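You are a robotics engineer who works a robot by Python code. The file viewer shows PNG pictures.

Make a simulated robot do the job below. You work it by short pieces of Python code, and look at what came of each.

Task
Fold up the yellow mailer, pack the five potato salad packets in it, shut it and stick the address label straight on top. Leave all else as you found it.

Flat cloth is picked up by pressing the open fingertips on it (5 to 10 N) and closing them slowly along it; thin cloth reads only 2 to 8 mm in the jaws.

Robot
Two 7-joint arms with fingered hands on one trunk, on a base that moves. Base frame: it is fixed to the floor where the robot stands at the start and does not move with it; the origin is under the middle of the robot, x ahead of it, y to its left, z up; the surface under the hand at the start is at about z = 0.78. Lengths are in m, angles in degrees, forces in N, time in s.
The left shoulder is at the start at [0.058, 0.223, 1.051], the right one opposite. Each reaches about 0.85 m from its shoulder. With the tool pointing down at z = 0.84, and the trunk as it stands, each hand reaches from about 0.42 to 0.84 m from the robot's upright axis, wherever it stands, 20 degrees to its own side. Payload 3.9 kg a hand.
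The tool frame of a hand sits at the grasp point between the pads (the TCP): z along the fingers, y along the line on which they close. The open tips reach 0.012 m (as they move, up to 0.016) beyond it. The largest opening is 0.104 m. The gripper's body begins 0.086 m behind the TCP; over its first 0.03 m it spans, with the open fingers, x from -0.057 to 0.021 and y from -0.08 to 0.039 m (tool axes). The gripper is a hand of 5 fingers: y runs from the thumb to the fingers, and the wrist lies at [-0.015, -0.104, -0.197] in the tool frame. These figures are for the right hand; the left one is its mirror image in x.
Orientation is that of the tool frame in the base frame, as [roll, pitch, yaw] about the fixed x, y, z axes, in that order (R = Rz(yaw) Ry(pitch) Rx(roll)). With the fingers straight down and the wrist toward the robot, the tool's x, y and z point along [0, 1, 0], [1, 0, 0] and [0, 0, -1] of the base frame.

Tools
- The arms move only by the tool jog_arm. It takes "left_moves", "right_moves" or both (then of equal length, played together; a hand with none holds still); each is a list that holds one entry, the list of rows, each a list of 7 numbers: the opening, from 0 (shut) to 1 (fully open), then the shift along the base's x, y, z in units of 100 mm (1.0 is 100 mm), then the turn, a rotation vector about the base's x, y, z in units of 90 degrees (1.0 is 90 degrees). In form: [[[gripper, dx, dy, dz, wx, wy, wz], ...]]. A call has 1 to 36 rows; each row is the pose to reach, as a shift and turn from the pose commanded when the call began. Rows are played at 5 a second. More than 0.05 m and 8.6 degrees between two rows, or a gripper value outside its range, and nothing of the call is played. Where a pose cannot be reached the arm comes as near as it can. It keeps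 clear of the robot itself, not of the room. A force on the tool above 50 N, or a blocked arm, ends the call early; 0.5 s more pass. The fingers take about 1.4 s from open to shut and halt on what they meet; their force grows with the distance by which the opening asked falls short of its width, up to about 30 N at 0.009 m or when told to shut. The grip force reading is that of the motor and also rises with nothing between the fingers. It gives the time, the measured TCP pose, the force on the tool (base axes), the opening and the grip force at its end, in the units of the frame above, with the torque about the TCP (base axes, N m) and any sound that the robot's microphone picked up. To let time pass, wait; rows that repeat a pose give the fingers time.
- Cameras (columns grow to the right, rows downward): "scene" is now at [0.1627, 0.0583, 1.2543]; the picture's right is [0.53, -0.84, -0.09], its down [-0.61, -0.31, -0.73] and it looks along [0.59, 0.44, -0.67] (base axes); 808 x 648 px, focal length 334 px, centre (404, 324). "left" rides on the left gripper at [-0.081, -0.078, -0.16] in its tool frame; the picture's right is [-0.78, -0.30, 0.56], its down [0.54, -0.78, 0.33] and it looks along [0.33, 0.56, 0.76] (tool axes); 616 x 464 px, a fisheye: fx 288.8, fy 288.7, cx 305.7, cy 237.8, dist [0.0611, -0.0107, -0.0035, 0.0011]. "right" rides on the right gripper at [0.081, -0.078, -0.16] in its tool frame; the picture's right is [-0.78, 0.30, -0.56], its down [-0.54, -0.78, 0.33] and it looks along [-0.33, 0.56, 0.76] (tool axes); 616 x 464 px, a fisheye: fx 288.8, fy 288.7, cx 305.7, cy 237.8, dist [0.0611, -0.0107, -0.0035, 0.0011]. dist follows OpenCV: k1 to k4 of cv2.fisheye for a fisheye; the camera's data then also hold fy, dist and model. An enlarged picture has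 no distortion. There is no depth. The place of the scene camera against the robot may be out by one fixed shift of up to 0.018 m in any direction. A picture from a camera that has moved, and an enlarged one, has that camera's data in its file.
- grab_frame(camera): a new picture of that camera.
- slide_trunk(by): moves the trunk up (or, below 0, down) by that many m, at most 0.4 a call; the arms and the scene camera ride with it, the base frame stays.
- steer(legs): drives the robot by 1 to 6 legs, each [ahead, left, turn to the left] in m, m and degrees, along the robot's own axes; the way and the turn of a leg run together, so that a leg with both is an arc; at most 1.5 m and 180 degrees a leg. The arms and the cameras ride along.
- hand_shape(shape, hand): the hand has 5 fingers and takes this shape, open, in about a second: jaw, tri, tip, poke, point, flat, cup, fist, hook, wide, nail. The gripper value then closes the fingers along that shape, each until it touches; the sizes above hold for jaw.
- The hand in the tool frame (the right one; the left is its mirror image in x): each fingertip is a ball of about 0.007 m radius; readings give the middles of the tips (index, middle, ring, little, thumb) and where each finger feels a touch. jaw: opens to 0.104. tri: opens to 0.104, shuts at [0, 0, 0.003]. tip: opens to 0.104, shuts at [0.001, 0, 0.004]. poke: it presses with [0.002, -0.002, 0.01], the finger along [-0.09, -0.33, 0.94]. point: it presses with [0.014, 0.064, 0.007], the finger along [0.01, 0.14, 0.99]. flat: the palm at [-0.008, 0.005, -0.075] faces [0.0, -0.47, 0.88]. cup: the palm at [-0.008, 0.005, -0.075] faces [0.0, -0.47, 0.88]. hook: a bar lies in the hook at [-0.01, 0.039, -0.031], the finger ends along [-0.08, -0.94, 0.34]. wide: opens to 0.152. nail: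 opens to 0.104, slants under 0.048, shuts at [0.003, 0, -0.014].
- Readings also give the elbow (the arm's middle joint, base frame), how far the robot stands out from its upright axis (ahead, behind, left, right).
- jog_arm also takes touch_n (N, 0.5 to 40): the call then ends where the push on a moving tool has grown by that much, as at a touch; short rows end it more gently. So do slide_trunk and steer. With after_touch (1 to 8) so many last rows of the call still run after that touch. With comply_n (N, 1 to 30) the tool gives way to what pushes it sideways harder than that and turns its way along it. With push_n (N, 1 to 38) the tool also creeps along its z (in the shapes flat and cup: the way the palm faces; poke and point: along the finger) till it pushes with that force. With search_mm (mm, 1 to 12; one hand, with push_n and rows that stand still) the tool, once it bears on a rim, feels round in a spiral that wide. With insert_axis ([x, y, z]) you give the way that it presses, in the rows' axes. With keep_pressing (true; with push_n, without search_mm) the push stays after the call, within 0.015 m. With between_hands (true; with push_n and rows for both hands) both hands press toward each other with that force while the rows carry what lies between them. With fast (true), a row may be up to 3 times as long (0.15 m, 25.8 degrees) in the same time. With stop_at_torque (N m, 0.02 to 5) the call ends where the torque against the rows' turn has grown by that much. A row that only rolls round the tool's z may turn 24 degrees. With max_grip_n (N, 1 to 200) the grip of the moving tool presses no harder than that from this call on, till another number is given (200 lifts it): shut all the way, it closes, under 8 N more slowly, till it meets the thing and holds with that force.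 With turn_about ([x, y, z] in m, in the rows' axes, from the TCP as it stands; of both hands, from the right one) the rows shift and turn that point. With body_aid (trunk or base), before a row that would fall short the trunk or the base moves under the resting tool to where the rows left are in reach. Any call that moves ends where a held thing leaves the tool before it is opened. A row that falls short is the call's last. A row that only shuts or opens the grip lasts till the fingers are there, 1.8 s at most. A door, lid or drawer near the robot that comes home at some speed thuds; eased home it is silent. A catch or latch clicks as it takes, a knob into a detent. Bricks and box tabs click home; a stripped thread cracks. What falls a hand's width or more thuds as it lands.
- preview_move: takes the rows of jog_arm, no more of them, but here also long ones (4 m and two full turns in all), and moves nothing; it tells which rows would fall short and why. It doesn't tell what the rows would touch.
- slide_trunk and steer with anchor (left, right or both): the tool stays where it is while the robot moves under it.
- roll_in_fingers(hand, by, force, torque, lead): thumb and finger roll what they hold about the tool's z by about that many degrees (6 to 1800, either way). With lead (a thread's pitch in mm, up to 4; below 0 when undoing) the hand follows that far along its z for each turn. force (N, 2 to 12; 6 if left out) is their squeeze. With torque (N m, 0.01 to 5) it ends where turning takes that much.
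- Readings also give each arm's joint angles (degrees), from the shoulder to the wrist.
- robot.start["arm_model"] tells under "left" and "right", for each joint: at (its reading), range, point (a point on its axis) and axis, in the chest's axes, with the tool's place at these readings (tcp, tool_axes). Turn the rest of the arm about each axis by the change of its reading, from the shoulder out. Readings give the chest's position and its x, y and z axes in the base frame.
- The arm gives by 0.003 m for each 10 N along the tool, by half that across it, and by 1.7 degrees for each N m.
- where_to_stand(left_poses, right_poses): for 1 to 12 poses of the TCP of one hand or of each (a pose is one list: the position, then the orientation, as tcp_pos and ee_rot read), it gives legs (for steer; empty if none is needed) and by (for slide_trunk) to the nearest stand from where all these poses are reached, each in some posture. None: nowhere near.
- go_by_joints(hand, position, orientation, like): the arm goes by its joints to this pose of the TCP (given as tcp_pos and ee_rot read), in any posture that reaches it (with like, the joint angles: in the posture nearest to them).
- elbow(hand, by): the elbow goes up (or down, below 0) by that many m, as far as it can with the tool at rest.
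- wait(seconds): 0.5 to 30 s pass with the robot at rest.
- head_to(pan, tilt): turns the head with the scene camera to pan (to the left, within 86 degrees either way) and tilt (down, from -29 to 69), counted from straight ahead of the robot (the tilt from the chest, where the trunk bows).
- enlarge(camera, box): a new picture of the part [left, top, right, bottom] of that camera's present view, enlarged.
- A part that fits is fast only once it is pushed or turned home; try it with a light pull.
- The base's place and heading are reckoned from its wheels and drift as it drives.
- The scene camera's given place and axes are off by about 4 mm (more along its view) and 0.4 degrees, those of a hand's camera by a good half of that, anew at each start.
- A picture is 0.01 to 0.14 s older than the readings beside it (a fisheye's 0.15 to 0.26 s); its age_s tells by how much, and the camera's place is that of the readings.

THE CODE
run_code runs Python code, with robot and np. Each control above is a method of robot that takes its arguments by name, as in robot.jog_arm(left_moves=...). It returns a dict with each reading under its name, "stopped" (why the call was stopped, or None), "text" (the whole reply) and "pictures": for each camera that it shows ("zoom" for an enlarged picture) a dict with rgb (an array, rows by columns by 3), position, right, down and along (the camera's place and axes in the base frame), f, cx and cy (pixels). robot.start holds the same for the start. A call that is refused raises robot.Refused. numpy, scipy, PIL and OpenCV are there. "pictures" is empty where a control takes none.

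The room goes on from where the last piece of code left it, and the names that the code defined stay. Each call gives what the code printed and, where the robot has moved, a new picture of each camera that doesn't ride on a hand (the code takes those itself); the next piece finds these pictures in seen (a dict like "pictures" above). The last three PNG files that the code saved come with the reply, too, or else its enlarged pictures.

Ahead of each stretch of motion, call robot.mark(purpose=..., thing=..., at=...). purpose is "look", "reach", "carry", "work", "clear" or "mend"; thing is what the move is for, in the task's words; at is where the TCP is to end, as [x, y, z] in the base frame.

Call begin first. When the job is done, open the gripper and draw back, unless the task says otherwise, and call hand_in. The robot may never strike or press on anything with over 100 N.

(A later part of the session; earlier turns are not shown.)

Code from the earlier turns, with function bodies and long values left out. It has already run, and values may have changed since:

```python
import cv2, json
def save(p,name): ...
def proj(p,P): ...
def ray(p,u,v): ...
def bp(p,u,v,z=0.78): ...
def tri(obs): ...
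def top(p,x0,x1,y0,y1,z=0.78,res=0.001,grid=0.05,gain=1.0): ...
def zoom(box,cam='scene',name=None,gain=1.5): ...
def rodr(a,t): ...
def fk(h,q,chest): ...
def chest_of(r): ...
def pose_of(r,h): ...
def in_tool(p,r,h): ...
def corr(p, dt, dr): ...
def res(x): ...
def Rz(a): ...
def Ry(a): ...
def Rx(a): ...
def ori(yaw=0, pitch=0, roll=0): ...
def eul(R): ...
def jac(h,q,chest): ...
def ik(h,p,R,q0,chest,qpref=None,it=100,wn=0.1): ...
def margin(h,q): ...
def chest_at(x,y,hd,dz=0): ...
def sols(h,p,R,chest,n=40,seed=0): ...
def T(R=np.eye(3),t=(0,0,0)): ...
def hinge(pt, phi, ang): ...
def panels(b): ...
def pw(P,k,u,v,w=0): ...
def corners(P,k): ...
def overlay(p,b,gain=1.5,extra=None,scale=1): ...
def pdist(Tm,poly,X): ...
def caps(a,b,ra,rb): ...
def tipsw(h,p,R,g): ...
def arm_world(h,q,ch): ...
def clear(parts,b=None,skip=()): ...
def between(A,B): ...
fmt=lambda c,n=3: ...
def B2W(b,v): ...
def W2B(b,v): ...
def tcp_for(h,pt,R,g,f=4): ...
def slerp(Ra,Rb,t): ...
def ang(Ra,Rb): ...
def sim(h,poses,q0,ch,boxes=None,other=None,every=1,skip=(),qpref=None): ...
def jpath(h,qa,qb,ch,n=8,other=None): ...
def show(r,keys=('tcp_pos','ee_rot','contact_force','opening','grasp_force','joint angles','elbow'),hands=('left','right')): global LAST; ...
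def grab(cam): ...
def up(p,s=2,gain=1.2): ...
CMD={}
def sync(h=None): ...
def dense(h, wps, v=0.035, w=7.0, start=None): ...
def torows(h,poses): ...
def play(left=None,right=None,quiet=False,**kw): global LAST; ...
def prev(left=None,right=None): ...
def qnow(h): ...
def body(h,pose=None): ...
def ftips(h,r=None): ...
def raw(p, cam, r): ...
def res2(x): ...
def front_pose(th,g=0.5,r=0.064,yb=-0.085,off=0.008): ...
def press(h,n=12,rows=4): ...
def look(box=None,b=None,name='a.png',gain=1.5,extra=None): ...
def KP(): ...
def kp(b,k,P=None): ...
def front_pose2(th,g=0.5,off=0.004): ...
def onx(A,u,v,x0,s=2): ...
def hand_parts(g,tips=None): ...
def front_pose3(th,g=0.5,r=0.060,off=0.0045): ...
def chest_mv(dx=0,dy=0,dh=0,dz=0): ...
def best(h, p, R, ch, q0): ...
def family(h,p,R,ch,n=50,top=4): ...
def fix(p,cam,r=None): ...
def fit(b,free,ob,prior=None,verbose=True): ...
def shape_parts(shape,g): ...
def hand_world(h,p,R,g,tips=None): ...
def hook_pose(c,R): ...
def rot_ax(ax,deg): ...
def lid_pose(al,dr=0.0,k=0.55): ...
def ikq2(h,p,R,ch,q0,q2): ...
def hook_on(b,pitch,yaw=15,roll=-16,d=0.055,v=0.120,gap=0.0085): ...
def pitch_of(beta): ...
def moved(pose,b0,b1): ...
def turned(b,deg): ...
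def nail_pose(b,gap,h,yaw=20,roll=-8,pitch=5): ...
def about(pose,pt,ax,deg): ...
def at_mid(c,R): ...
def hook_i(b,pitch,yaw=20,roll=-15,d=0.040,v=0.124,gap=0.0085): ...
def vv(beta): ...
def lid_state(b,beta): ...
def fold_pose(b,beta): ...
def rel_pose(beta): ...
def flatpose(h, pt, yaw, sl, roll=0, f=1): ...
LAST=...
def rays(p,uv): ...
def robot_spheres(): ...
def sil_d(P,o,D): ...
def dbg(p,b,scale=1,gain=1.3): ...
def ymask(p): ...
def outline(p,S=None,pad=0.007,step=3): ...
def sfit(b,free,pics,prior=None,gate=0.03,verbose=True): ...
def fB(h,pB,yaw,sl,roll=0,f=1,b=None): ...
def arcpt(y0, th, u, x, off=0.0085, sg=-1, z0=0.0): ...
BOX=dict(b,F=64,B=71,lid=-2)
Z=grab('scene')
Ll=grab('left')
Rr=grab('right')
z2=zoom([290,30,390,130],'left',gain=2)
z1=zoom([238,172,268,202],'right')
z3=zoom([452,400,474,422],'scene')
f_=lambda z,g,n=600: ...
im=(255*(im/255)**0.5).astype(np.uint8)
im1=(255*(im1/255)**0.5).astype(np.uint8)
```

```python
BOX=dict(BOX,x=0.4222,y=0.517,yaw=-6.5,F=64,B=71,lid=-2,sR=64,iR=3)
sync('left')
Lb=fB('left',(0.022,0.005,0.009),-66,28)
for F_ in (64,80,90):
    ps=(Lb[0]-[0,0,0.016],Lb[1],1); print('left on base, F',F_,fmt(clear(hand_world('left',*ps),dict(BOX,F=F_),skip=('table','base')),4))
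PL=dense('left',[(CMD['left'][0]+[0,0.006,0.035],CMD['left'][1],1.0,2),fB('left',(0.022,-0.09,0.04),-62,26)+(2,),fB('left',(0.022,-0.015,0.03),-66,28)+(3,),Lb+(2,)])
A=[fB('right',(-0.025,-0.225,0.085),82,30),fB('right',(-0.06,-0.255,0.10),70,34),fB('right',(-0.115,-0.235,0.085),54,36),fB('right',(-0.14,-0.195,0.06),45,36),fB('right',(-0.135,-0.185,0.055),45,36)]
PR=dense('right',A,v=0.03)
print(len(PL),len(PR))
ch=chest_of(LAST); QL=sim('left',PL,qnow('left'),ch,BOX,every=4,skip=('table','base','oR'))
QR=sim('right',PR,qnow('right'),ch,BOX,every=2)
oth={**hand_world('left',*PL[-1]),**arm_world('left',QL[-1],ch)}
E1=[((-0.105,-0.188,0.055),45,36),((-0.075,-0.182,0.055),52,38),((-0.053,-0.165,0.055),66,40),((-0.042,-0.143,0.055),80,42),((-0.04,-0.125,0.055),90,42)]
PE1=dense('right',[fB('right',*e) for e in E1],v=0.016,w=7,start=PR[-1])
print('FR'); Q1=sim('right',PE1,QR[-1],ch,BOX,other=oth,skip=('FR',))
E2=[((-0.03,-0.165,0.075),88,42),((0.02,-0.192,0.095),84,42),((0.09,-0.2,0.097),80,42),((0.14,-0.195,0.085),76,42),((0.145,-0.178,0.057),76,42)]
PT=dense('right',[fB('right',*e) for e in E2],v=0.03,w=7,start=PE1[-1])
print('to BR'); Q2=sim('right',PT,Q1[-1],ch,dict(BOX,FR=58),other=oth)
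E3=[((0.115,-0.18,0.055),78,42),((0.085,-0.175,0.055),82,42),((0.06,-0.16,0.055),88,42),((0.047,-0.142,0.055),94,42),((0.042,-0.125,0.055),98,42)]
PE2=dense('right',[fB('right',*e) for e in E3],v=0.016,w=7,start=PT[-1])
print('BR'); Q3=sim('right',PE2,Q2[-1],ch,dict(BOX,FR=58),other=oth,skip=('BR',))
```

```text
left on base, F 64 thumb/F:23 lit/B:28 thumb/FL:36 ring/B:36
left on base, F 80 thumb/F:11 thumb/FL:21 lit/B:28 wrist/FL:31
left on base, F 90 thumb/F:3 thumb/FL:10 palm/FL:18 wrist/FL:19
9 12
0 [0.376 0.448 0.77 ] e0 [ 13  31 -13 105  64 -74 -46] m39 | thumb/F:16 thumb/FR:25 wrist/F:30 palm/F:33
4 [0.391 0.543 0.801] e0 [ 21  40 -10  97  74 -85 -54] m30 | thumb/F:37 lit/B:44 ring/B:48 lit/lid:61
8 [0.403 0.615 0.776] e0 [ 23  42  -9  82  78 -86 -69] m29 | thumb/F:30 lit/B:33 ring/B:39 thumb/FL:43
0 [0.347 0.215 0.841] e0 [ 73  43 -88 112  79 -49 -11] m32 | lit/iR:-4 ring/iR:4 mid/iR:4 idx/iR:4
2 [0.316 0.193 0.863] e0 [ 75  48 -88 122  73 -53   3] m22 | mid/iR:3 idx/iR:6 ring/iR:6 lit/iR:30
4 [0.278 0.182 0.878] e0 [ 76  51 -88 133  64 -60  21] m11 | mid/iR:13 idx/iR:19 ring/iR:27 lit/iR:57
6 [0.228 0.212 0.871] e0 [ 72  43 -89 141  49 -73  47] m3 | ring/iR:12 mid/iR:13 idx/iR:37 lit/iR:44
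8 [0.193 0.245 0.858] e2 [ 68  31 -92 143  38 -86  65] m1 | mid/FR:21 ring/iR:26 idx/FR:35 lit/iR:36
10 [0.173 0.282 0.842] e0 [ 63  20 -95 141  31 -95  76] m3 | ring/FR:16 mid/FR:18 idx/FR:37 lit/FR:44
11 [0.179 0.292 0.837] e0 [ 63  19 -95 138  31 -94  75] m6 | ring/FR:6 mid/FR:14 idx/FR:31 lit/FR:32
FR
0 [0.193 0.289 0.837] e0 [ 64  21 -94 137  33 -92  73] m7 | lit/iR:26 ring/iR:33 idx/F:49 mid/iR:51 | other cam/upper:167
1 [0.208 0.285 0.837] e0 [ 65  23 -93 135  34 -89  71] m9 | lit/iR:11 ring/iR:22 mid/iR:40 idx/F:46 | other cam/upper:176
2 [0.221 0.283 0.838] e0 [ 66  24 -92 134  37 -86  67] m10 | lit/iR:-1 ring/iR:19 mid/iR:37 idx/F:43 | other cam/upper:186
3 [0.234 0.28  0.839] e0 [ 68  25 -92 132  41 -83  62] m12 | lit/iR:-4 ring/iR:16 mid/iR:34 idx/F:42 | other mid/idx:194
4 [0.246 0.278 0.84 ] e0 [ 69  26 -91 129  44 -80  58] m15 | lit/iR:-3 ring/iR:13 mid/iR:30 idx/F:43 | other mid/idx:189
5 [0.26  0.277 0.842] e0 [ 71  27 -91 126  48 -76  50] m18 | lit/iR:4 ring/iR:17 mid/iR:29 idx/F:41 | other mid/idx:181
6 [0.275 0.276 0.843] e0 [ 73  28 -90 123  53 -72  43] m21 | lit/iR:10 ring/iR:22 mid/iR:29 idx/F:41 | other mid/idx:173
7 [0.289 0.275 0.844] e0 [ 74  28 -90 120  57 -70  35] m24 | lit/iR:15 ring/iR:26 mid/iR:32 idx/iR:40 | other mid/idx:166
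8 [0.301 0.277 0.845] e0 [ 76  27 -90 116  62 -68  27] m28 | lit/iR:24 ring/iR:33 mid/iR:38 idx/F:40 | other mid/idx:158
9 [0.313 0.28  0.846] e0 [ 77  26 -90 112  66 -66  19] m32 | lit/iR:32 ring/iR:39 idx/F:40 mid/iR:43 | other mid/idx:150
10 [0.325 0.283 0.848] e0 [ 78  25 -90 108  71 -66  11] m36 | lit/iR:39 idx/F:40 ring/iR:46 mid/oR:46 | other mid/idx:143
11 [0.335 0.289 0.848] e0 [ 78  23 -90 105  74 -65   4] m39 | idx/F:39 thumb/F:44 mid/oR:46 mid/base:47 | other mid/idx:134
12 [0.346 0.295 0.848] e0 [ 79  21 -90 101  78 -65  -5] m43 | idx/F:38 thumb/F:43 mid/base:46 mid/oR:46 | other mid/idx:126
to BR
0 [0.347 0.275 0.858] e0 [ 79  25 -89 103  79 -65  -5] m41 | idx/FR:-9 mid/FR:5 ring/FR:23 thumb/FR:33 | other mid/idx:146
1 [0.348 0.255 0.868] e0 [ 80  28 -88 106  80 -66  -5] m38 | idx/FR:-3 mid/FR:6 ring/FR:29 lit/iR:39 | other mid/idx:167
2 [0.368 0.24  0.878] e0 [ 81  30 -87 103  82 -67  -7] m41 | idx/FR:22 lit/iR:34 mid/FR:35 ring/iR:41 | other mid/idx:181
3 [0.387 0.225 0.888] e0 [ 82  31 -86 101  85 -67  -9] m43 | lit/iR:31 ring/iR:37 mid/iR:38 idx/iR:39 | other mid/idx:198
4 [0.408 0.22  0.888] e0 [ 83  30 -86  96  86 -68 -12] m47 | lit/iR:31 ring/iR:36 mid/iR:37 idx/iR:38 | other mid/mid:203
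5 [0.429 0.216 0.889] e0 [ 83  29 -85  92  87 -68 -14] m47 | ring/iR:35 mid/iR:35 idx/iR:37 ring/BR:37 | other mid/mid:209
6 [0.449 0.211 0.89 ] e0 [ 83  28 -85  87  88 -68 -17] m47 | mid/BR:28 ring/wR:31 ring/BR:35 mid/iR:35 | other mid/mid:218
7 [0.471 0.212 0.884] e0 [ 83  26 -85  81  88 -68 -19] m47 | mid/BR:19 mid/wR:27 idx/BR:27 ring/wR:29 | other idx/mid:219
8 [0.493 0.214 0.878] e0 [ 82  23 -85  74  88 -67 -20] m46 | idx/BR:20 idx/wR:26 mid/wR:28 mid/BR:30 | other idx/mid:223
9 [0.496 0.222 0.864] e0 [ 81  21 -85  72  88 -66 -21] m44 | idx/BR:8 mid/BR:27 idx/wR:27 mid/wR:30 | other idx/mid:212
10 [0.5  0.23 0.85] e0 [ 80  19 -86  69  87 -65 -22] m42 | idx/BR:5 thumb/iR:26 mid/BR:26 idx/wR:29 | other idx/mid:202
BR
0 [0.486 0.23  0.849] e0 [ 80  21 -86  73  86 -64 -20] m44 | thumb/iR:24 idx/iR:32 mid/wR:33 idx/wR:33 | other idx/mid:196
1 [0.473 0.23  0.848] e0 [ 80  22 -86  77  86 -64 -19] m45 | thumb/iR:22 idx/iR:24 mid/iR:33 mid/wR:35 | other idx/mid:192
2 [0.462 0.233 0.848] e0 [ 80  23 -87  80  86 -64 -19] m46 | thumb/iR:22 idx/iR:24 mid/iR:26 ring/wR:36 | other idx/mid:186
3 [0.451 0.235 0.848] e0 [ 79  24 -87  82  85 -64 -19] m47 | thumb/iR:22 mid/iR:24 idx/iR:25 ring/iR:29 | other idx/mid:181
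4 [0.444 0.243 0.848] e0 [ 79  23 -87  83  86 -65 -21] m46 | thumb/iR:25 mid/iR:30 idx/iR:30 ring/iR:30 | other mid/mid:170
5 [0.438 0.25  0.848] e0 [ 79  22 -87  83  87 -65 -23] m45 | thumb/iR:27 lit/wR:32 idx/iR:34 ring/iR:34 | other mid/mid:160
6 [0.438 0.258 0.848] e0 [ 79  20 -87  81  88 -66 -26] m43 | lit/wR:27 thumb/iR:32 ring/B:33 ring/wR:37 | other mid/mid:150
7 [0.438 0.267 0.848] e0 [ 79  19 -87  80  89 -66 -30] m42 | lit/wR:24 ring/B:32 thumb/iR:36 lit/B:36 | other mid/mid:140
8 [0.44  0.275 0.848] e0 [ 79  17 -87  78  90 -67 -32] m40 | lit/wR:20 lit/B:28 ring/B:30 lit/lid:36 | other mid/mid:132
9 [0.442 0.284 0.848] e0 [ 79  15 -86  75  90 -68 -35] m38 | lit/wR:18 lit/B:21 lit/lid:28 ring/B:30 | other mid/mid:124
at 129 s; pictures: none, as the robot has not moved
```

```python
A=[fB('right',(-0.02,-0.22,0.074),86,28),fB('right',(-0.035,-0.255,0.072),84,28),fB('right',(-0.09,-0.262,0.066),82,28),fB('right',(-0.14,-0.24,0.06),80,30),fB('right',(-0.153,-0.20,0.055),79,33),fB('right',(-0.148,-0.176,0.055),78,36)]
PR=dense('right',A,v=0.032)
print(len(PL),len(PR))
QR=sim('right',PR,qnow('right'),ch,BOX,every=1)
E1=[((-0.115,-0.178,0.055),78,38),((-0.085,-0.175,0.055),78,40),((-0.06,-0.162,0.055),80,41),((-0.045,-0.143,0.055),86,42),((-0.04,-0.124,0.055),92,42)]
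PE1=dense('right',[fB('right',*e) for e in E1],v=0.018,w=7,start=PR[-1])
print('FR'); Q1=sim('right',PE1,QR[-1],ch,BOX,other=oth,skip=('FR',),every=2)
```

```text
9 11
0 [0.354 0.217 0.833] e0 [ 72  42 -88 109  82 -48 -16] m35 | lit/iR:-7 idx/iR:0 ring/iR:0 mid/iR:1
1 [0.348 0.201 0.841] e0 [ 73  45 -87 111  83 -49 -17] m33 | idx/iR:-2 mid/iR:-2 ring/iR:-2 lit/iR:5
2 [0.337 0.185 0.84 ] e0 [ 72  49 -88 115  82 -48 -17] m29 | mid/iR:-8 idx/iR:-6 ring/iR:-5 lit/iR:22
3 [0.326 0.169 0.839] e0 [ 71  53 -88 117  81 -47 -16] m27 | mid/iR:6 idx/iR:10 ring/iR:13 lit/iR:40
4 [0.296 0.169 0.836] e0 [ 70  55 -89 124  75 -46 -10] m20 | mid/iR:10 idx/iR:16 ring/iR:17 lit/iR:43
5 [0.267 0.17  0.833] e0 [ 68  57 -90 129  68 -46  -3] m15 | mid/iR:18 ring/iR:22 idx/iR:36 lit/iR:48
6 [0.242 0.184 0.832] e0 [ 66  55 -90 134  60 -49   7] m10 | ring/iR:20 mid/iR:32 lit/iR:37 mid/FR:40
7 [0.216 0.198 0.831] e0 [ 64  52 -91 138  52 -54  16] m6 | lit/iR:36 ring/iR:37 mid/FR:39 ring/FR:41
8 [0.211 0.219 0.831] e0 [ 64  46 -91 138  49 -59  21] m6 | ring/FR:24 lit/iR:29 mid/FR:31 ring/iR:41
9 [0.206 0.239 0.831] e0 [ 64  41 -91 137  48 -64  26] m7 | ring/FR:16 lit/FR:31 lit/iR:32 mid/FR:32
10 [0.212 0.263 0.837] e0 [ 66  33 -90 133  50 -69  29] m11 | ring/FR:6 lit/FR:12 mid/FR:25 lit/iR:34
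FR
0 [0.228 0.26  0.839] e0 [ 68  33 -89 131  53 -69  27] m13 | lit/iR:20 ring/iR:41 mid/F:46 ring/F:54 | other mid/thumb:204
2 [0.26  0.257 0.842] e0 [ 70  32 -88 125  60 -68  22] m19 | lit/iR:9 ring/iR:20 mid/iR:35 mid/F:43 | other mid/thumb:194
4 [0.29  0.262 0.845] e0 [ 73  30 -87 118  65 -68  16] m26 | lit/iR:17 ring/iR:25 mid/iR:28 idx/iR:37 | other mid/idx:176
6 [0.318 0.273 0.847] e0 [ 74  27 -87 110  70 -68   7] m34 | lit/iR:33 ring/iR:38 idx/F:38 mid/iR:40 | other mid/idx:154
8 [0.341 0.288 0.848] e0 [ 76  23 -87 103  75 -67  -3] m41 | idx/F:38 mid/oR:46 mid/base:47 thumb/iR:47 | other mid/idx:134
9 [0.35  0.295 0.848] e0 [ 76  21 -86  99  77 -67  -8] m44 | idx/F:39 thumb/F:45 mid/base:46 mid/oR:46 | other mid/idx:125
at 129 s; pictures: none, as the robot has not moved
```

```python
PLf=[CMD['left']]*3+PL
robot.mark(purpose='reach',thing='mailer (front right ear)',at=[float(v) for v in PR[-1][0]])
r=play(left=PLf,right=PR)
if not r['stopped']:
    robot.mark(purpose='work',thing='mailer (hold the base down)',at=[float(v) for v in PL[-1][0]])
    r=press('left',18,rows=3)
def look(b,free,prior=None,crop=(350,950,500,1250),big='right',gate=0.03,gain=1.4):
    global Z,Ll,Rr
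    Z=grab('scene'); Ll=grab('left'); Rr=grab('right')
    if free: b=sfit(b,free,[Z,Ll,Rr],prior={'lid':3,**(prior or {})},gate=gate)
    a,c=(Ll,Rr) if big=='right' else (Rr,Ll)
    save(np.hstack([overlay(Z,b,1.3,scale=2)[crop[0]:crop[1],crop[2]:crop[3]],cv2.resize(overlay(a,b,gain,scale=2),(797,600),interpolation=cv2.INTER_AREA)]),'a.png'); save(overlay(c,b,gain,scale=1.5),'b.png')
    for h in ('left','right'): print(h,np.round([W2B(b,t) for t in ftips(h)],3).tolist())
    return b
b=look(BOX,['x','y','yaw','F','B','lid','sR'])
```

```text
t 133.1 stopped: None
  left tcp_pos [0.4007, 0.6167, 0.7696] ee_rot [-177.5, 0.7, 16.9] contact [-1.1, -3.2, 7.7] opening 0.0959 grasp_f 0.1 joint a [23.6, 42.9, -10.4, 83.3, 76.7, -86.7, -67.9] elbow [0.0882, 0.7155, 0.9384]
  right tcp_pos [0.2111, 0.2636, 0.8381] ee_rot [-171.4, 0.2, 161.7] contact [0.4, -0.3, 0.2] opening 0.0 grasp_f 0.1 joint a [65.6, 32.9, -89.5, 134.0, 49.6, -70.3, 29.5] elbow [0.2333, -0.1146, 1.0291]
  > left_touch: [[-0.0113, 0.0953, -0.018], [0.01, 0.11, -0.0189], [0.0326, 0.0982, -0.0184], -, -]
  > left joints allow a turn about the tool's z of: [130.0, -290.0]
  > right joints allow a turn about the tool's z of: [60.0, -220.0]
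  [left off target by 9.4 mm 1.7 deg -> resync]
t 134.2 stopped: None
  left tcp_pos [0.4006, 0.616, 0.7673] ee_rot [-178.5, 0.4, 16.8] contact [-0.4, -6.4, 13.3] opening 0.0001 grasp_f 0.1 joint a [23.1, 42.9, -9.8, 82.6, 77.5, -86.2, -69.4] elbow [0.0871, 0.7175, 0.9361]
  > left_mean force: [-0.3, -6.23, 11.7]
  > left_touch: [[-0.0124, 0.0957, -0.0188], [0.0114, 0.1088, -0.0192], [0.0335, 0.0983, -0.0188], -, -]
  > right_mean force: [0.18, 0.08, 0.21]
  > left joints allow a turn about the tool's z of: [130.0, -290.0]
sfit {'x': '0.417±0.8', 'y': '0.5438±0.9', 'yaw': '-8.2±0.2', 'F': '65.8±0.7', 'B': '67.1±1.5', 'lid': '-0.8±2.4', 'sR': '52.4±1.0'} n [250, 280, 169] med 0.8 in2mm 74%
left [[0.003, -0.024, 0.006], [0.03, -0.025, 0.006], [0.044, -0.006, 0.005], [0.055, 0.023, 0.017], [-0.039, -0.001, 0.031]]
right [[-0.158, -0.211, 0.061], [-0.137, -0.204, 0.057], [-0.115, -0.216, 0.063], [-0.097, -0.239, 0.078], [-0.194, -0.239, 0.091]]
at 134 s; pictures: scene, a.png, b.png
```

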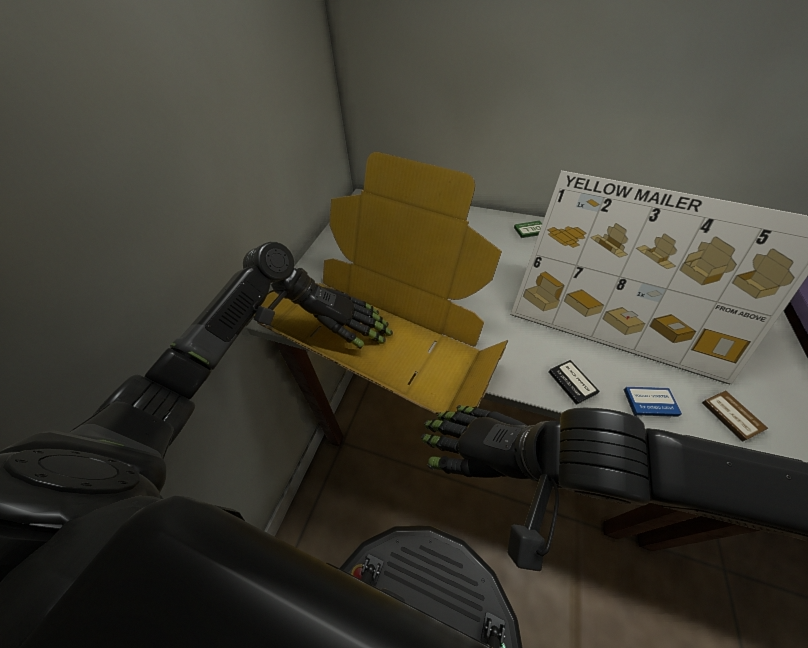

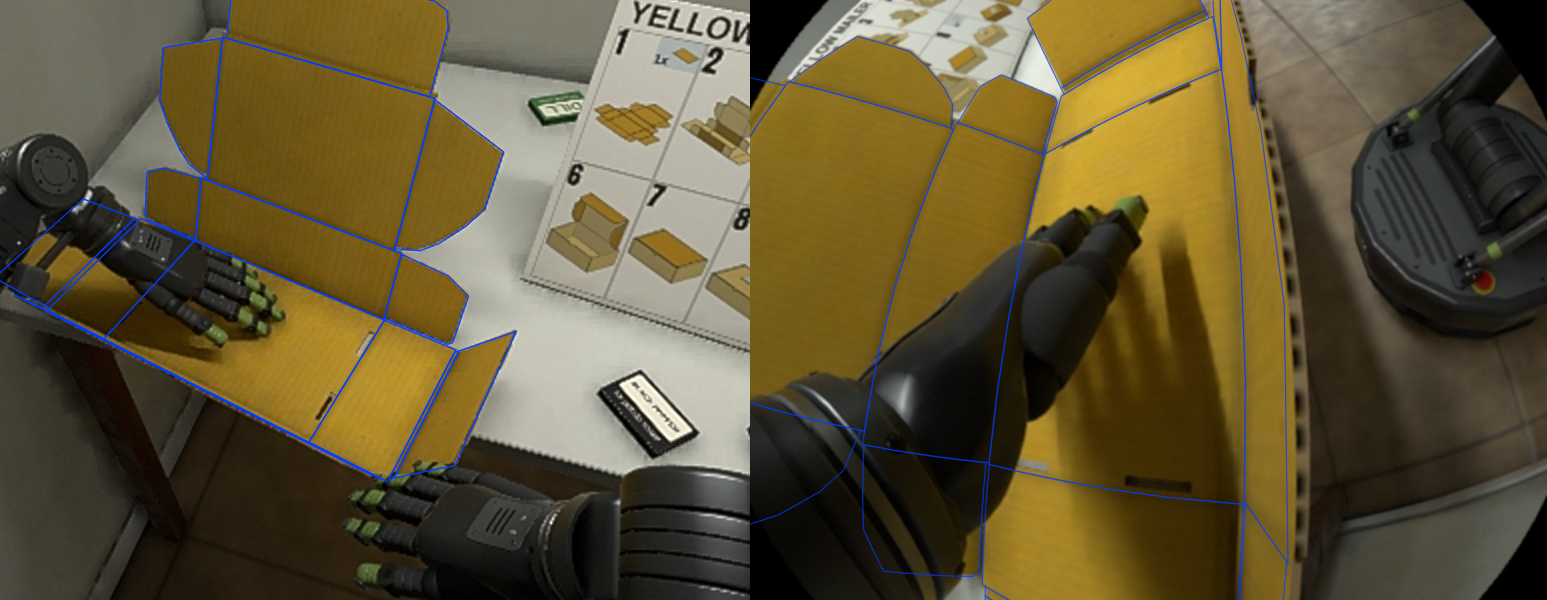

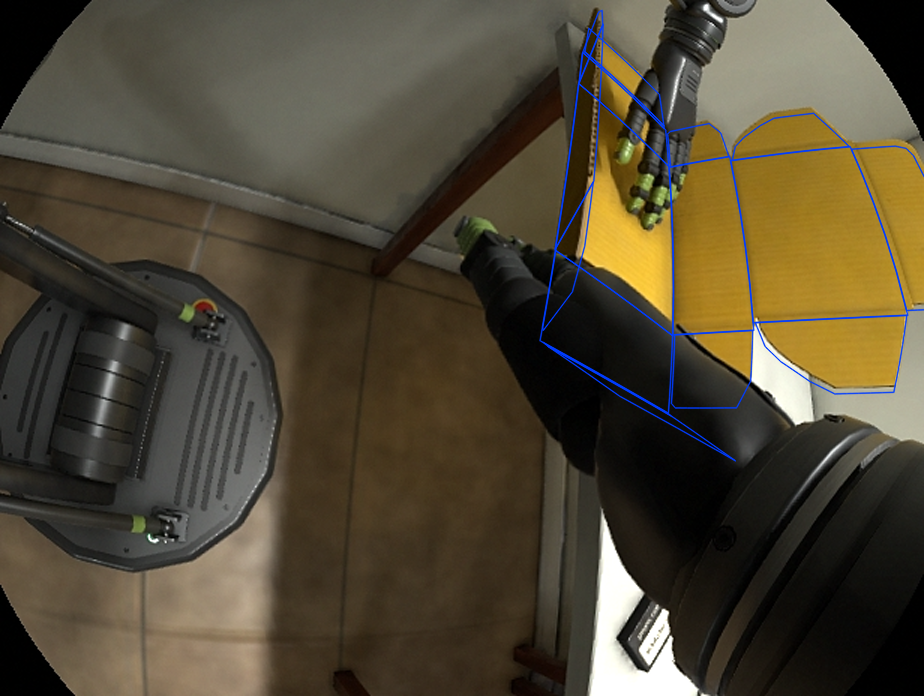

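```python
BOX=dict(b,F=65,B=69,lid=-1)
E1=[((-0.145,-0.18,0.055),79,37),((-0.115,-0.178,0.055),79,38),((-0.085,-0.175,0.055),79,40),((-0.06,-0.162,0.055),82,41),((-0.045,-0.143,0.055),88,42),((-0.04,-0.122,0.055),94,42)]
PE1=dense('right',[fB('right',*e) for e in E1],v=0.018,w=7)
robot.mark(purpose='work',thing='mailer (fold the front right ear in)',at=[float(v) for v in PE1[-1][0]])
r=play(right=PE1); print(r['left_contact_force'],r.get('left_still pressing with'))
b=look(dict(BOX,FR=100),['x','y','yaw','F','B','lid','sR','FR'])
```

```text
t 137.2 stopped: None
  right tcp_pos [0.3403, 0.3256, 0.8485] ee_rot [-165.6, 0.2, 175.7] contact [0.5, -1.1, 0.2] opening 0.0 grasp_f 0.1 joint a [74.6, 16.0, -85.4, 98.2, 74.4, -69.3, -5.3] elbow [0.2856, -0.0208, 1.0595]
  > left_touch: [-, [0.0099, 0.1075, -0.0172], -, -, -]
  > right_touch: [-, [-0.0067, 0.115, -0.0186], -, -, -]
  > right joints allow a turn about the tool's z of: [160.0, -120.0]
[-0.2, -7.8, 16.4] 18
sfit {'x': '0.4175±0.8', 'y': '0.5432±1.0', 'yaw': '-8.1±0.2', 'F': '66.4±1.7', 'B': '68.4±1.4', 'lid': '-2.5±2.3', 'sR': '56.4±1.0', 'FR': '-143.2±0.0'} n [216, 509, 194] med 1.6 in2mm 56%
left [[0.003, -0.022, 0.008], [0.027, -0.023, 0.004], [0.044, -0.004, 0.006], [0.054, 0.025, 0.017], [-0.04, 0.001, 0.031]]
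right [[-0.064, -0.128, 0.066], [-0.04, -0.119, 0.058], [-0.02, -0.124, 0.064], [0.004, -0.14, 0.082], [-0.091, -0.163, 0.097]]
at 137 s; pictures: scene, a.png, b.png
```

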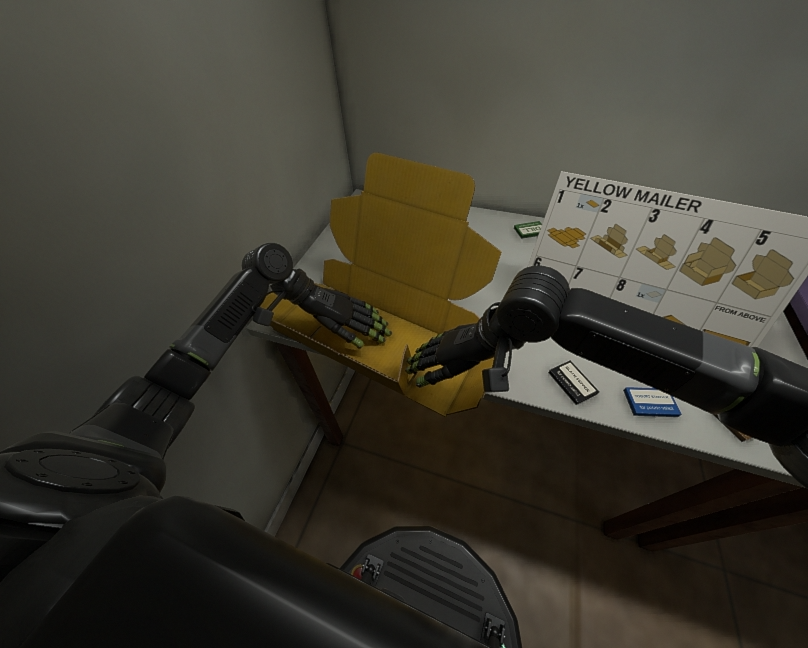

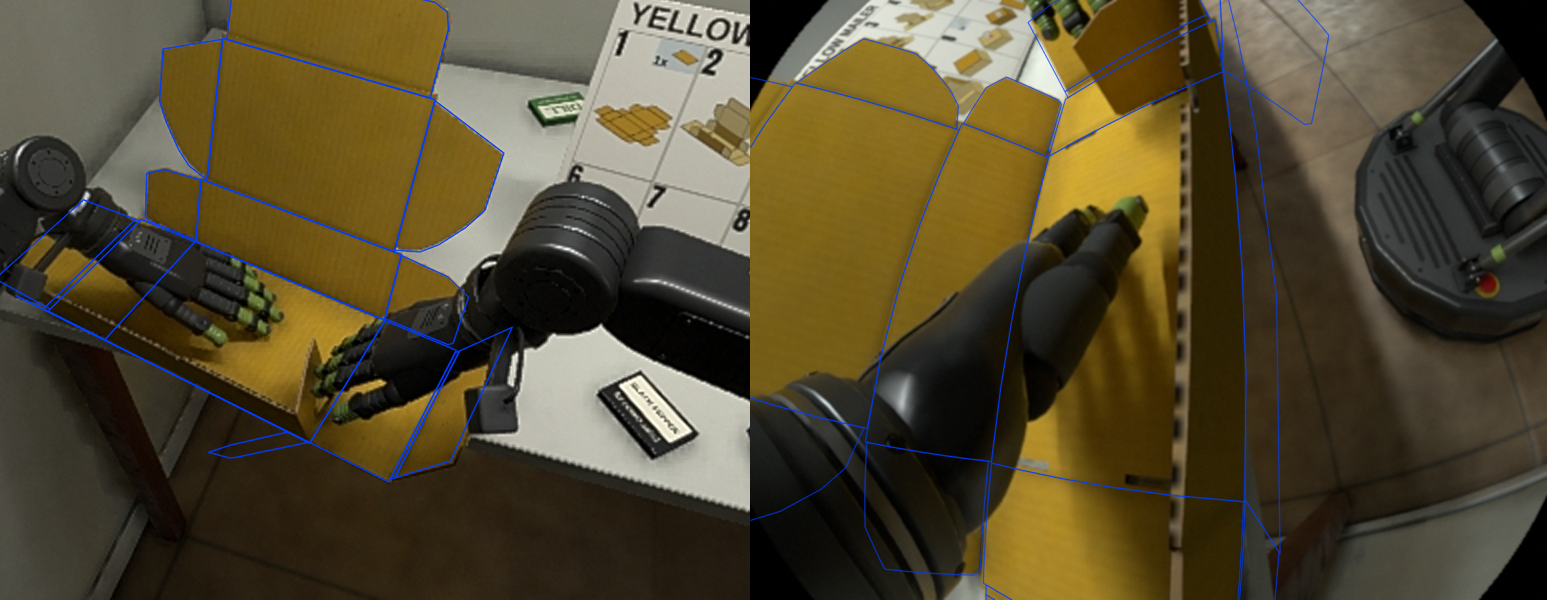

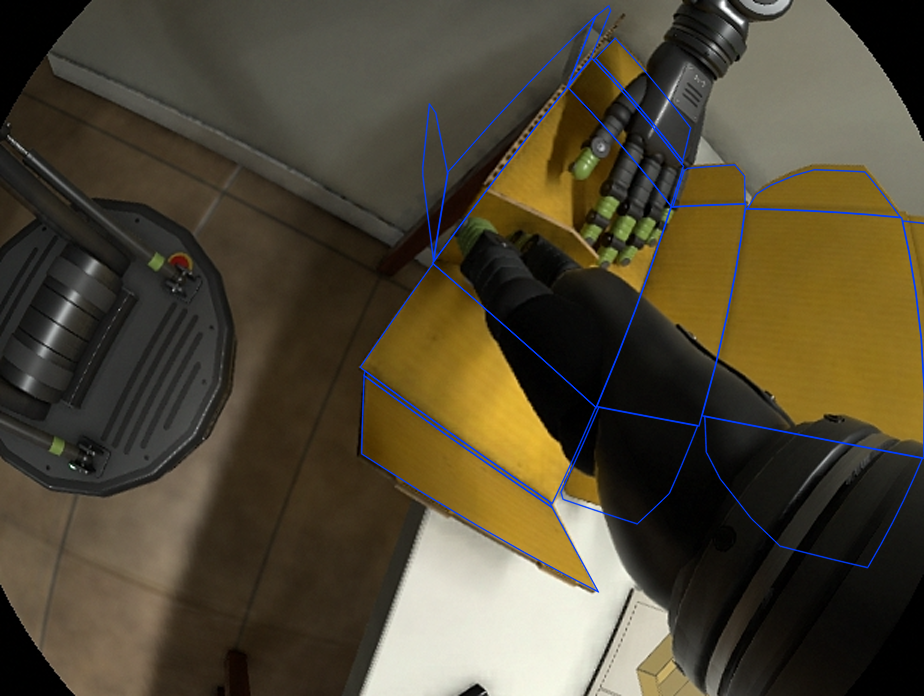

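```python
print(KP())
s_=797/616
b=fit(dict(BOX,F=80,FR=105),['F','FR'],[(Z,2,{'FtR':(797,763)}),(Ll,s_,{'FRb':(1119-750,116)}),(Rr,1.5,{'FtR':(490,188)})])
for k in ('FRa','FRb','FRc','FRd','FRe','FtR'):
    print(k,np.round(proj(Z,kp(b,k)[None])[0]*2-[500,350]),np.round(proj(Ll,kp(b,k)[None])[0]*s_+[750,0]),np.round(proj(Rr,kp(b,k)[None])[0]*1.5))
```

```text
{'bFL': ('base', -0.08325, 0.12625), 'bFR': ('base', -0.08325, -0.12625), 'bBL': ('base', 0.08325, 0.12625), 'bBR': ('base', 0.08325, -0.12625), 'FtL': ('F', 0.081, -0.12525), 'FtR': ('F', 0.081, 0.12525), 'BtL': ('B', 0.081, 0.12525), 'BtR': ('B', 0.081, -0.12525), 'notch': ('F', 0.07100000000000001, 0), 'notchL': ('F', 0.081, -0.01), 'notchR': ('F', 0.081, 0.01), 'FLe': ('FL', 0.073, 0.002), 'FLd': ('FL', 0.076, 0.005), 'FLc': ('FL', 0.076, 0.062), 'FLb': ('FL', 0.051, 0.075), 'FLa': ('FL', 0, 0.079), 'FRe': ('FR', 0.073, -0.002), 'FRd': ('FR', 0.076, -0.005), 'FRc': ('FR', 0.076, -0.062), 'FRb': ('FR', 0.051, -0.075), 'FRa': ('FR', 0, -0.079), 'BLe': ('BL', 0.073, -0.002), 'BLd': ('BL', 0.076, -0.005), 'BLc': ('BL', 0.076, -0.062), 'BLb': ('BL', 0.051, -0.075), 'BLa': ('BL', 0, -0.079), 'BRe': ('BR', 0.073, 0.002), 'BRd': ('BR', 0.076, 0.005), 'BRc': ('BR', 0.076, 0.062), 'BRb': ('BR', 0.051, 0.075), 'BRa': ('BR', 0, 0.079), 'lidFL': ('lid', 0.156, 0.117), 'lidFR': ('lid', 0.156, -0.117), 'lidHL': ('lid', 0, 0.117), 'lidHR': ('lid', 0, -0.117), 'tuckL': ('tuck', 0.073, 0.107), 'tuckR': ('tuck', 0.073, -0.107), 'wL': ('wL', 0.0725, -0.124), 'wL2': ('wL', 0.0725, -0.07), 'oLF': ('oL', 0.084, 0.08325), 'oLB': ('oL', 0.084, -0.08325), 'iLF': ('iL', 0.082, 0.075), 'iLB': ('iL', 0.082, -0.075), 'jLF': ('iL', 0, 0.079), 'jLB': ('iL', 0, -0.079), 'wR': ('wR', 0.0725, 0.124), 'wR2': ('wR', 0.0725, 0.07), 'oRF': ('oR',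 0.084, -0.08325), 'oRB': ('oR', 0.084, 0.08325), 'iRF': ('iR', 0.082, -0.075), 'iRB': ('iR', 0.082, 0.075), 'jRF': ('iR', 0, -0.079), 'jRB': ('iR', 0, 0.079)}
fit {'F': '82.1±0.8', 'FR': '147.8±81.6'}
  res mm FtR:3.9 FRb:49.9 FtR:3.5
FRa [298. 409.] [1180.  -33.] [484. 196.]
FRb [272. 365.] [1132.   21.] [555. 184.]
FRc [262. 351.] [1117.   71.] [572. 189.]
FRd [270. 377.] [1163.  145.] [526. 229.]
FRe [272. 381.] [1168.  145.] [521. 232.]
FtR [298. 408.] [1178.  -36.] [485. 194.]
at 137 s; pictures: none, as the robot has not moved
```

```python
b=fit(dict(BOX,F=80,FR=105),['F','FR'],[(Z,2,{'FtR':(797,763),'FRc':(815,690)}),(Ll,s_,{'FRd':(1119-750,116),'FRc':(1077-750,38)}),(Rr,1.5,{'FtR':(490,188),'FRb':(570,228),'FRc':(597,255)})])
```

```text
fit {'F': '79.0±0.5', 'FR': '109.0±0.8'}
  res mm FtR:0.9 FRc:2.4 FRd:1.8 FRc:5.9 FtR:5.6 FRb:3.7 FRc:4.8
at 137 s; pictures: none, as the robot has not moved
```

```python
BOX=dict(BOX,x=0.4173,y=0.5435,yaw=-8.1,sR=54,F=72,FR=58)
E2=[((-0.032,-0.16,0.07),90,42),((0.015,-0.19,0.092),86,42),((0.09,-0.2,0.097),82,42),((0.142,-0.197,0.085),78,42),((0.149,-0.179,0.057),78,42)]
PT=dense('right',[fB('right',*e) for e in E2],v=0.032,w=7)
E3=[((0.115,-0.18,0.055),80,42),((0.085,-0.175,0.055),84,42),((0.06,-0.16,0.055),90,42),((0.047,-0.142,0.055),95,42),((0.042,-0.123,0.055),99,42)]
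PE2=dense('right',[fB('right',*e) for e in E3],v=0.018,w=7,start=PT[-1])
Q2=sim('right',PT[5:],qnow('right'),chest_of(LAST),BOX,every=2)
robot.mark(purpose='reach',thing='mailer (back right ear)',at=[float(v) for v in PT[-1][0]])
r=play(right=PT)
if not r['stopped'] and np.linalg.norm(r['right_contact_force'])<1.5:
    robot.mark(purpose='work',thing='mailer (fold the back right ear in)',at=[float(v) for v in PE2[-1][0]])
    r=play(right=PE2)
b=look(dict(BOX,BR=105,B=78),['x','y','yaw','B','lid','sR'])
```

```text
0 [0.417 0.242 0.888] e0 [ 78  26 -80  93  81 -71 -11] m44 | ring/BR:38 mid/BR:44 ring/wR:46 lit/wR:47
2 [0.462 0.235 0.884] e0 [ 79  23 -80  82  83 -71 -15] m44 | mid/BR:19 mid/wR:28 ring/wR:28 idx/BR:29
4 [0.489 0.243 0.864] e0 [ 78  19 -80  73  82 -69 -18] m42 | idx/BR:9 mid/BR:28 idx/wR:28 mid/wR:31
5 [0.494 0.251 0.85 ] e0 [ 77  17 -81  70  82 -68 -20] m40 | idx/BR:7 mid/BR:29 idx/wR:30 mid/wR:33
t 140.4 stopped: None
  right tcp_pos [0.4938, 0.2515, 0.8499] ee_rot [-165.6, 0.4, 160.1] contact [0.0, -0.5, 0.2] opening 0.0 grasp_f 0.1 joint a [76.6, 16.9, -79.9, 70.5, 80.7, -68.2, -19.5] elbow [0.2894, -0.0281, 1.0738]
  > left_touch: [-, [0.0105, 0.1072, -0.0163], -, -, -]
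  > right joints allow a turn about the tool's z of: [150.0, -50.0]
  [right off target by 11.7 mm 2.9 deg -> resync]
t 142.6 stopped: None
  right tcp_pos [0.4405, 0.3041, 0.8519] ee_rot [-167.1, 1.2, 178.5] contact [13.5, -13.6, 8.5] opening 0.0959 grasp_f 0.0 joint a [75.9, 13.5, -80.9, 77.1, 83.1, -69.3, -28.6] elbow [0.2901, -0.0087, 1.0641]
  > left_touch: [-, [0.0098, 0.1085, -0.0178], -, [0.0564, 0.0517, -0.0658], -]
  > right_touch: [[0.0036, 0.095, -0.0146], -, -, -, -]
  > right joints allow a turn about the tool's z of: [160.0, -60.0]
sfit {'x': '0.4201±0.5', 'y': '0.548±1.5', 'yaw': '-9.2±0.2', 'B': '52.6±3.0', 'lid': '86.8±3.1', 'sR': '45.5±1.3'} n [232, 446, 328] med 3.9 in2mm 31%
left [[0.0, -0.027, 0.013], [0.026, -0.028, 0.01], [0.042, -0.009, 0.012], [0.05, 0.021, 0.024], [-0.044, -0.004, 0.035]]
right [[0.048, -0.148, 0.066], [0.056, -0.127, 0.066], [0.078, -0.133, 0.071], [0.102, -0.149, 0.088], [0.009, -0.178, 0.101]]
at 143 s; pictures: scene, a.png, b.png
```

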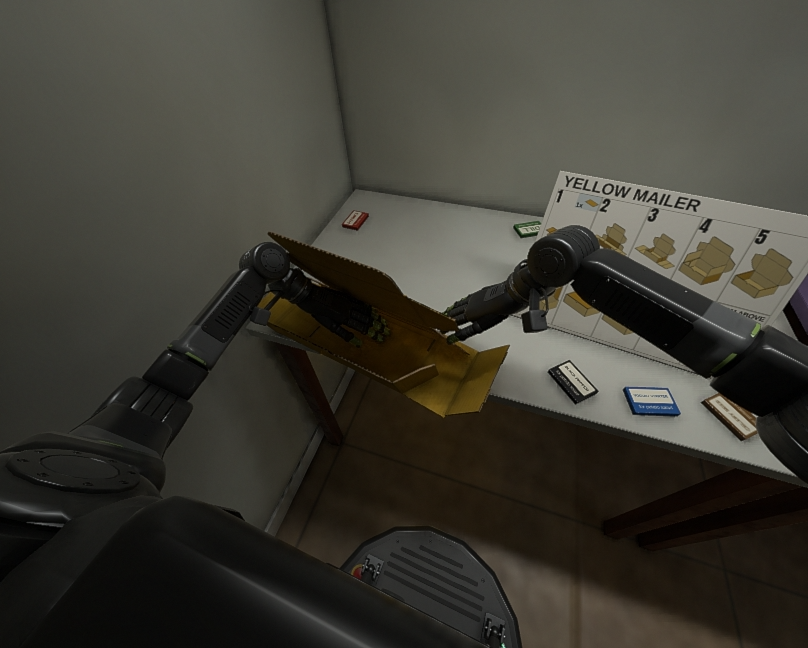

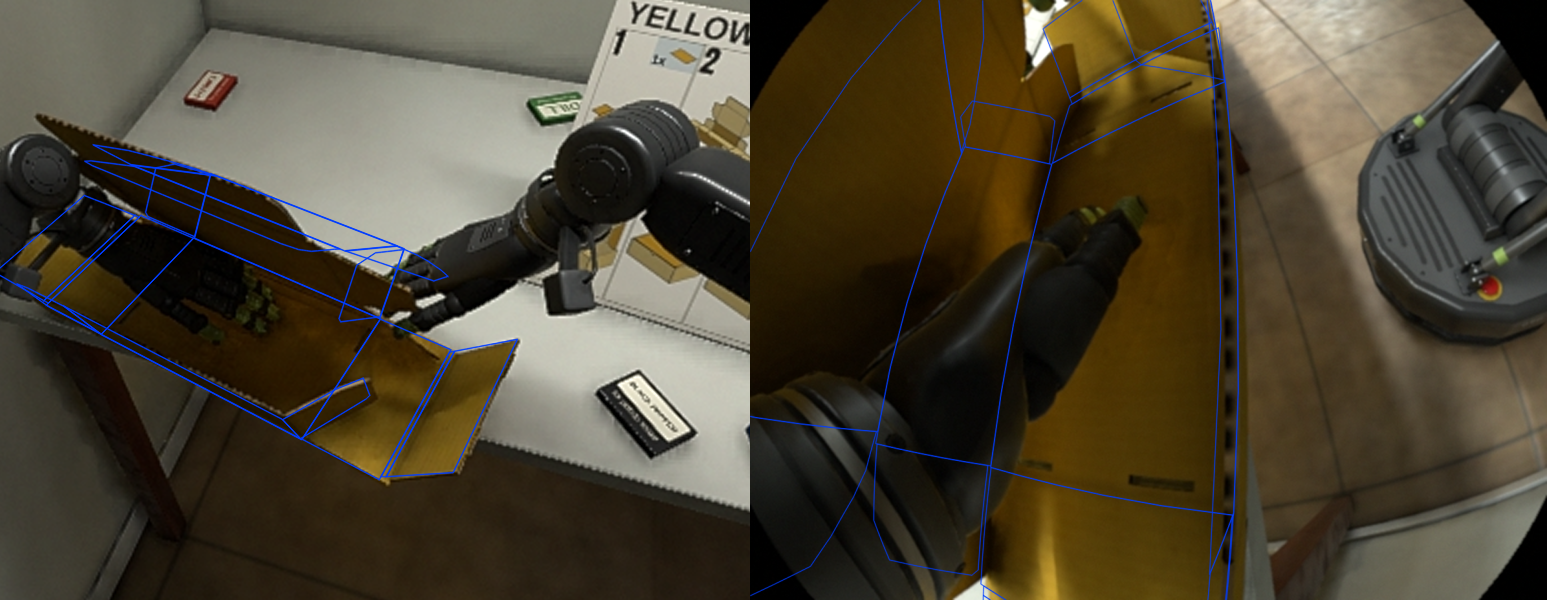

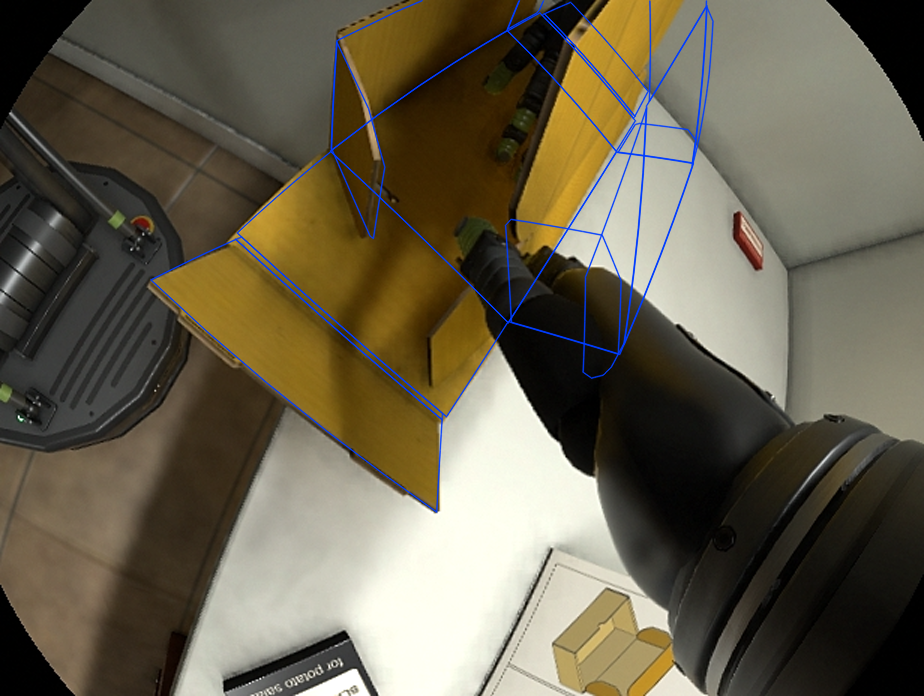

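```python
print(r['left_contact_force'],r.get('left_still pressing with'))
E=[((0.072,-0.148,0.06),94,42),((0.098,-0.172,0.052),88,42),((0.12,-0.181,0.038),84,42),((0.132,-0.182,0.027),82,42)]
PB=dense('right',[fB('right',*e) for e in E],v=0.016,w=7)
Q2=sim('right',PB[-3:],qnow('right'),chest_of(LAST),dict(BOX,B=72),every=2)
robot.mark(purpose='mend',thing='mailer (back right ear)',at=[float(v) for v in PB[-1][0]])
r=play(right=PB); print(r['left_contact_force'],r.get('left_still pressing with'))
b=look(dict(BOX,BR=5,B=72),['x','y','yaw','B','lid','sR','BR'])
```

```text
[-5.8, -3.6, 20.9] 18
0 [0.468 0.254 0.838] e0 [ 75  18 -81  74  82 -68 -25] m41 | mid/BR:-6 idx/BR:4 ring/BR:15 thumb/iR:25
2 [0.483 0.248 0.82 ] e0 [ 74  17 -81  70  81 -66 -24] m40 | idx/BR:-4 thumb/iR:11 mid/BR:16 mid/table:22
  [right off target by 11.6 mm 2.9 deg -> resync]
t 144.7 stopped: None
  right tcp_pos [0.4748, 0.2556, 0.8188] ee_rot [-165.4, -1.2, 166.5] contact [0.3, -0.6, 4.2] opening 0.0 grasp_f 0.1 joint a [74.0, 16.3, -81.4, 69.6, 83.0, -66.9, -26.7] elbow [0.2837, -0.0253, 1.061]
  > left_touch: [-, [0.0103, 0.1063, -0.0164], -, -, -]
  > right_touch: [[0.0133, 0.1001, -0.0247], [-0.0064, 0.078, -0.0464], -, -, -]
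  > right joints allow a turn about the tool's z of: [150.0, -50.0]
[-3.2, -8.2, 18.5] 18
sfit {'x': '0.4202±0.5', 'y': '0.5432±1.1', 'yaw': '-9.8±0.3', 'B': '73.9±1.4', 'lid': '-9.7±2.2', 'sR': '55.1±0.8', 'BR': '-4.4±2.2'} n [256, 254, 245] med 1.1 in2mm 66%
left [[-0.002, -0.022, 0.01], [0.022, -0.02, 0.005], [0.039, -0.004, 0.009], [0.049, 0.025, 0.022], [-0.046, 0.001, 0.033]]
right [[0.092, -0.172, 0.037], [0.122, -0.166, 0.028], [0.142, -0.176, 0.033], [0.163, -0.195, 0.05], [0.068, -0.205, 0.067]]
at 145 s; pictures: scene, a.png, b.png
```

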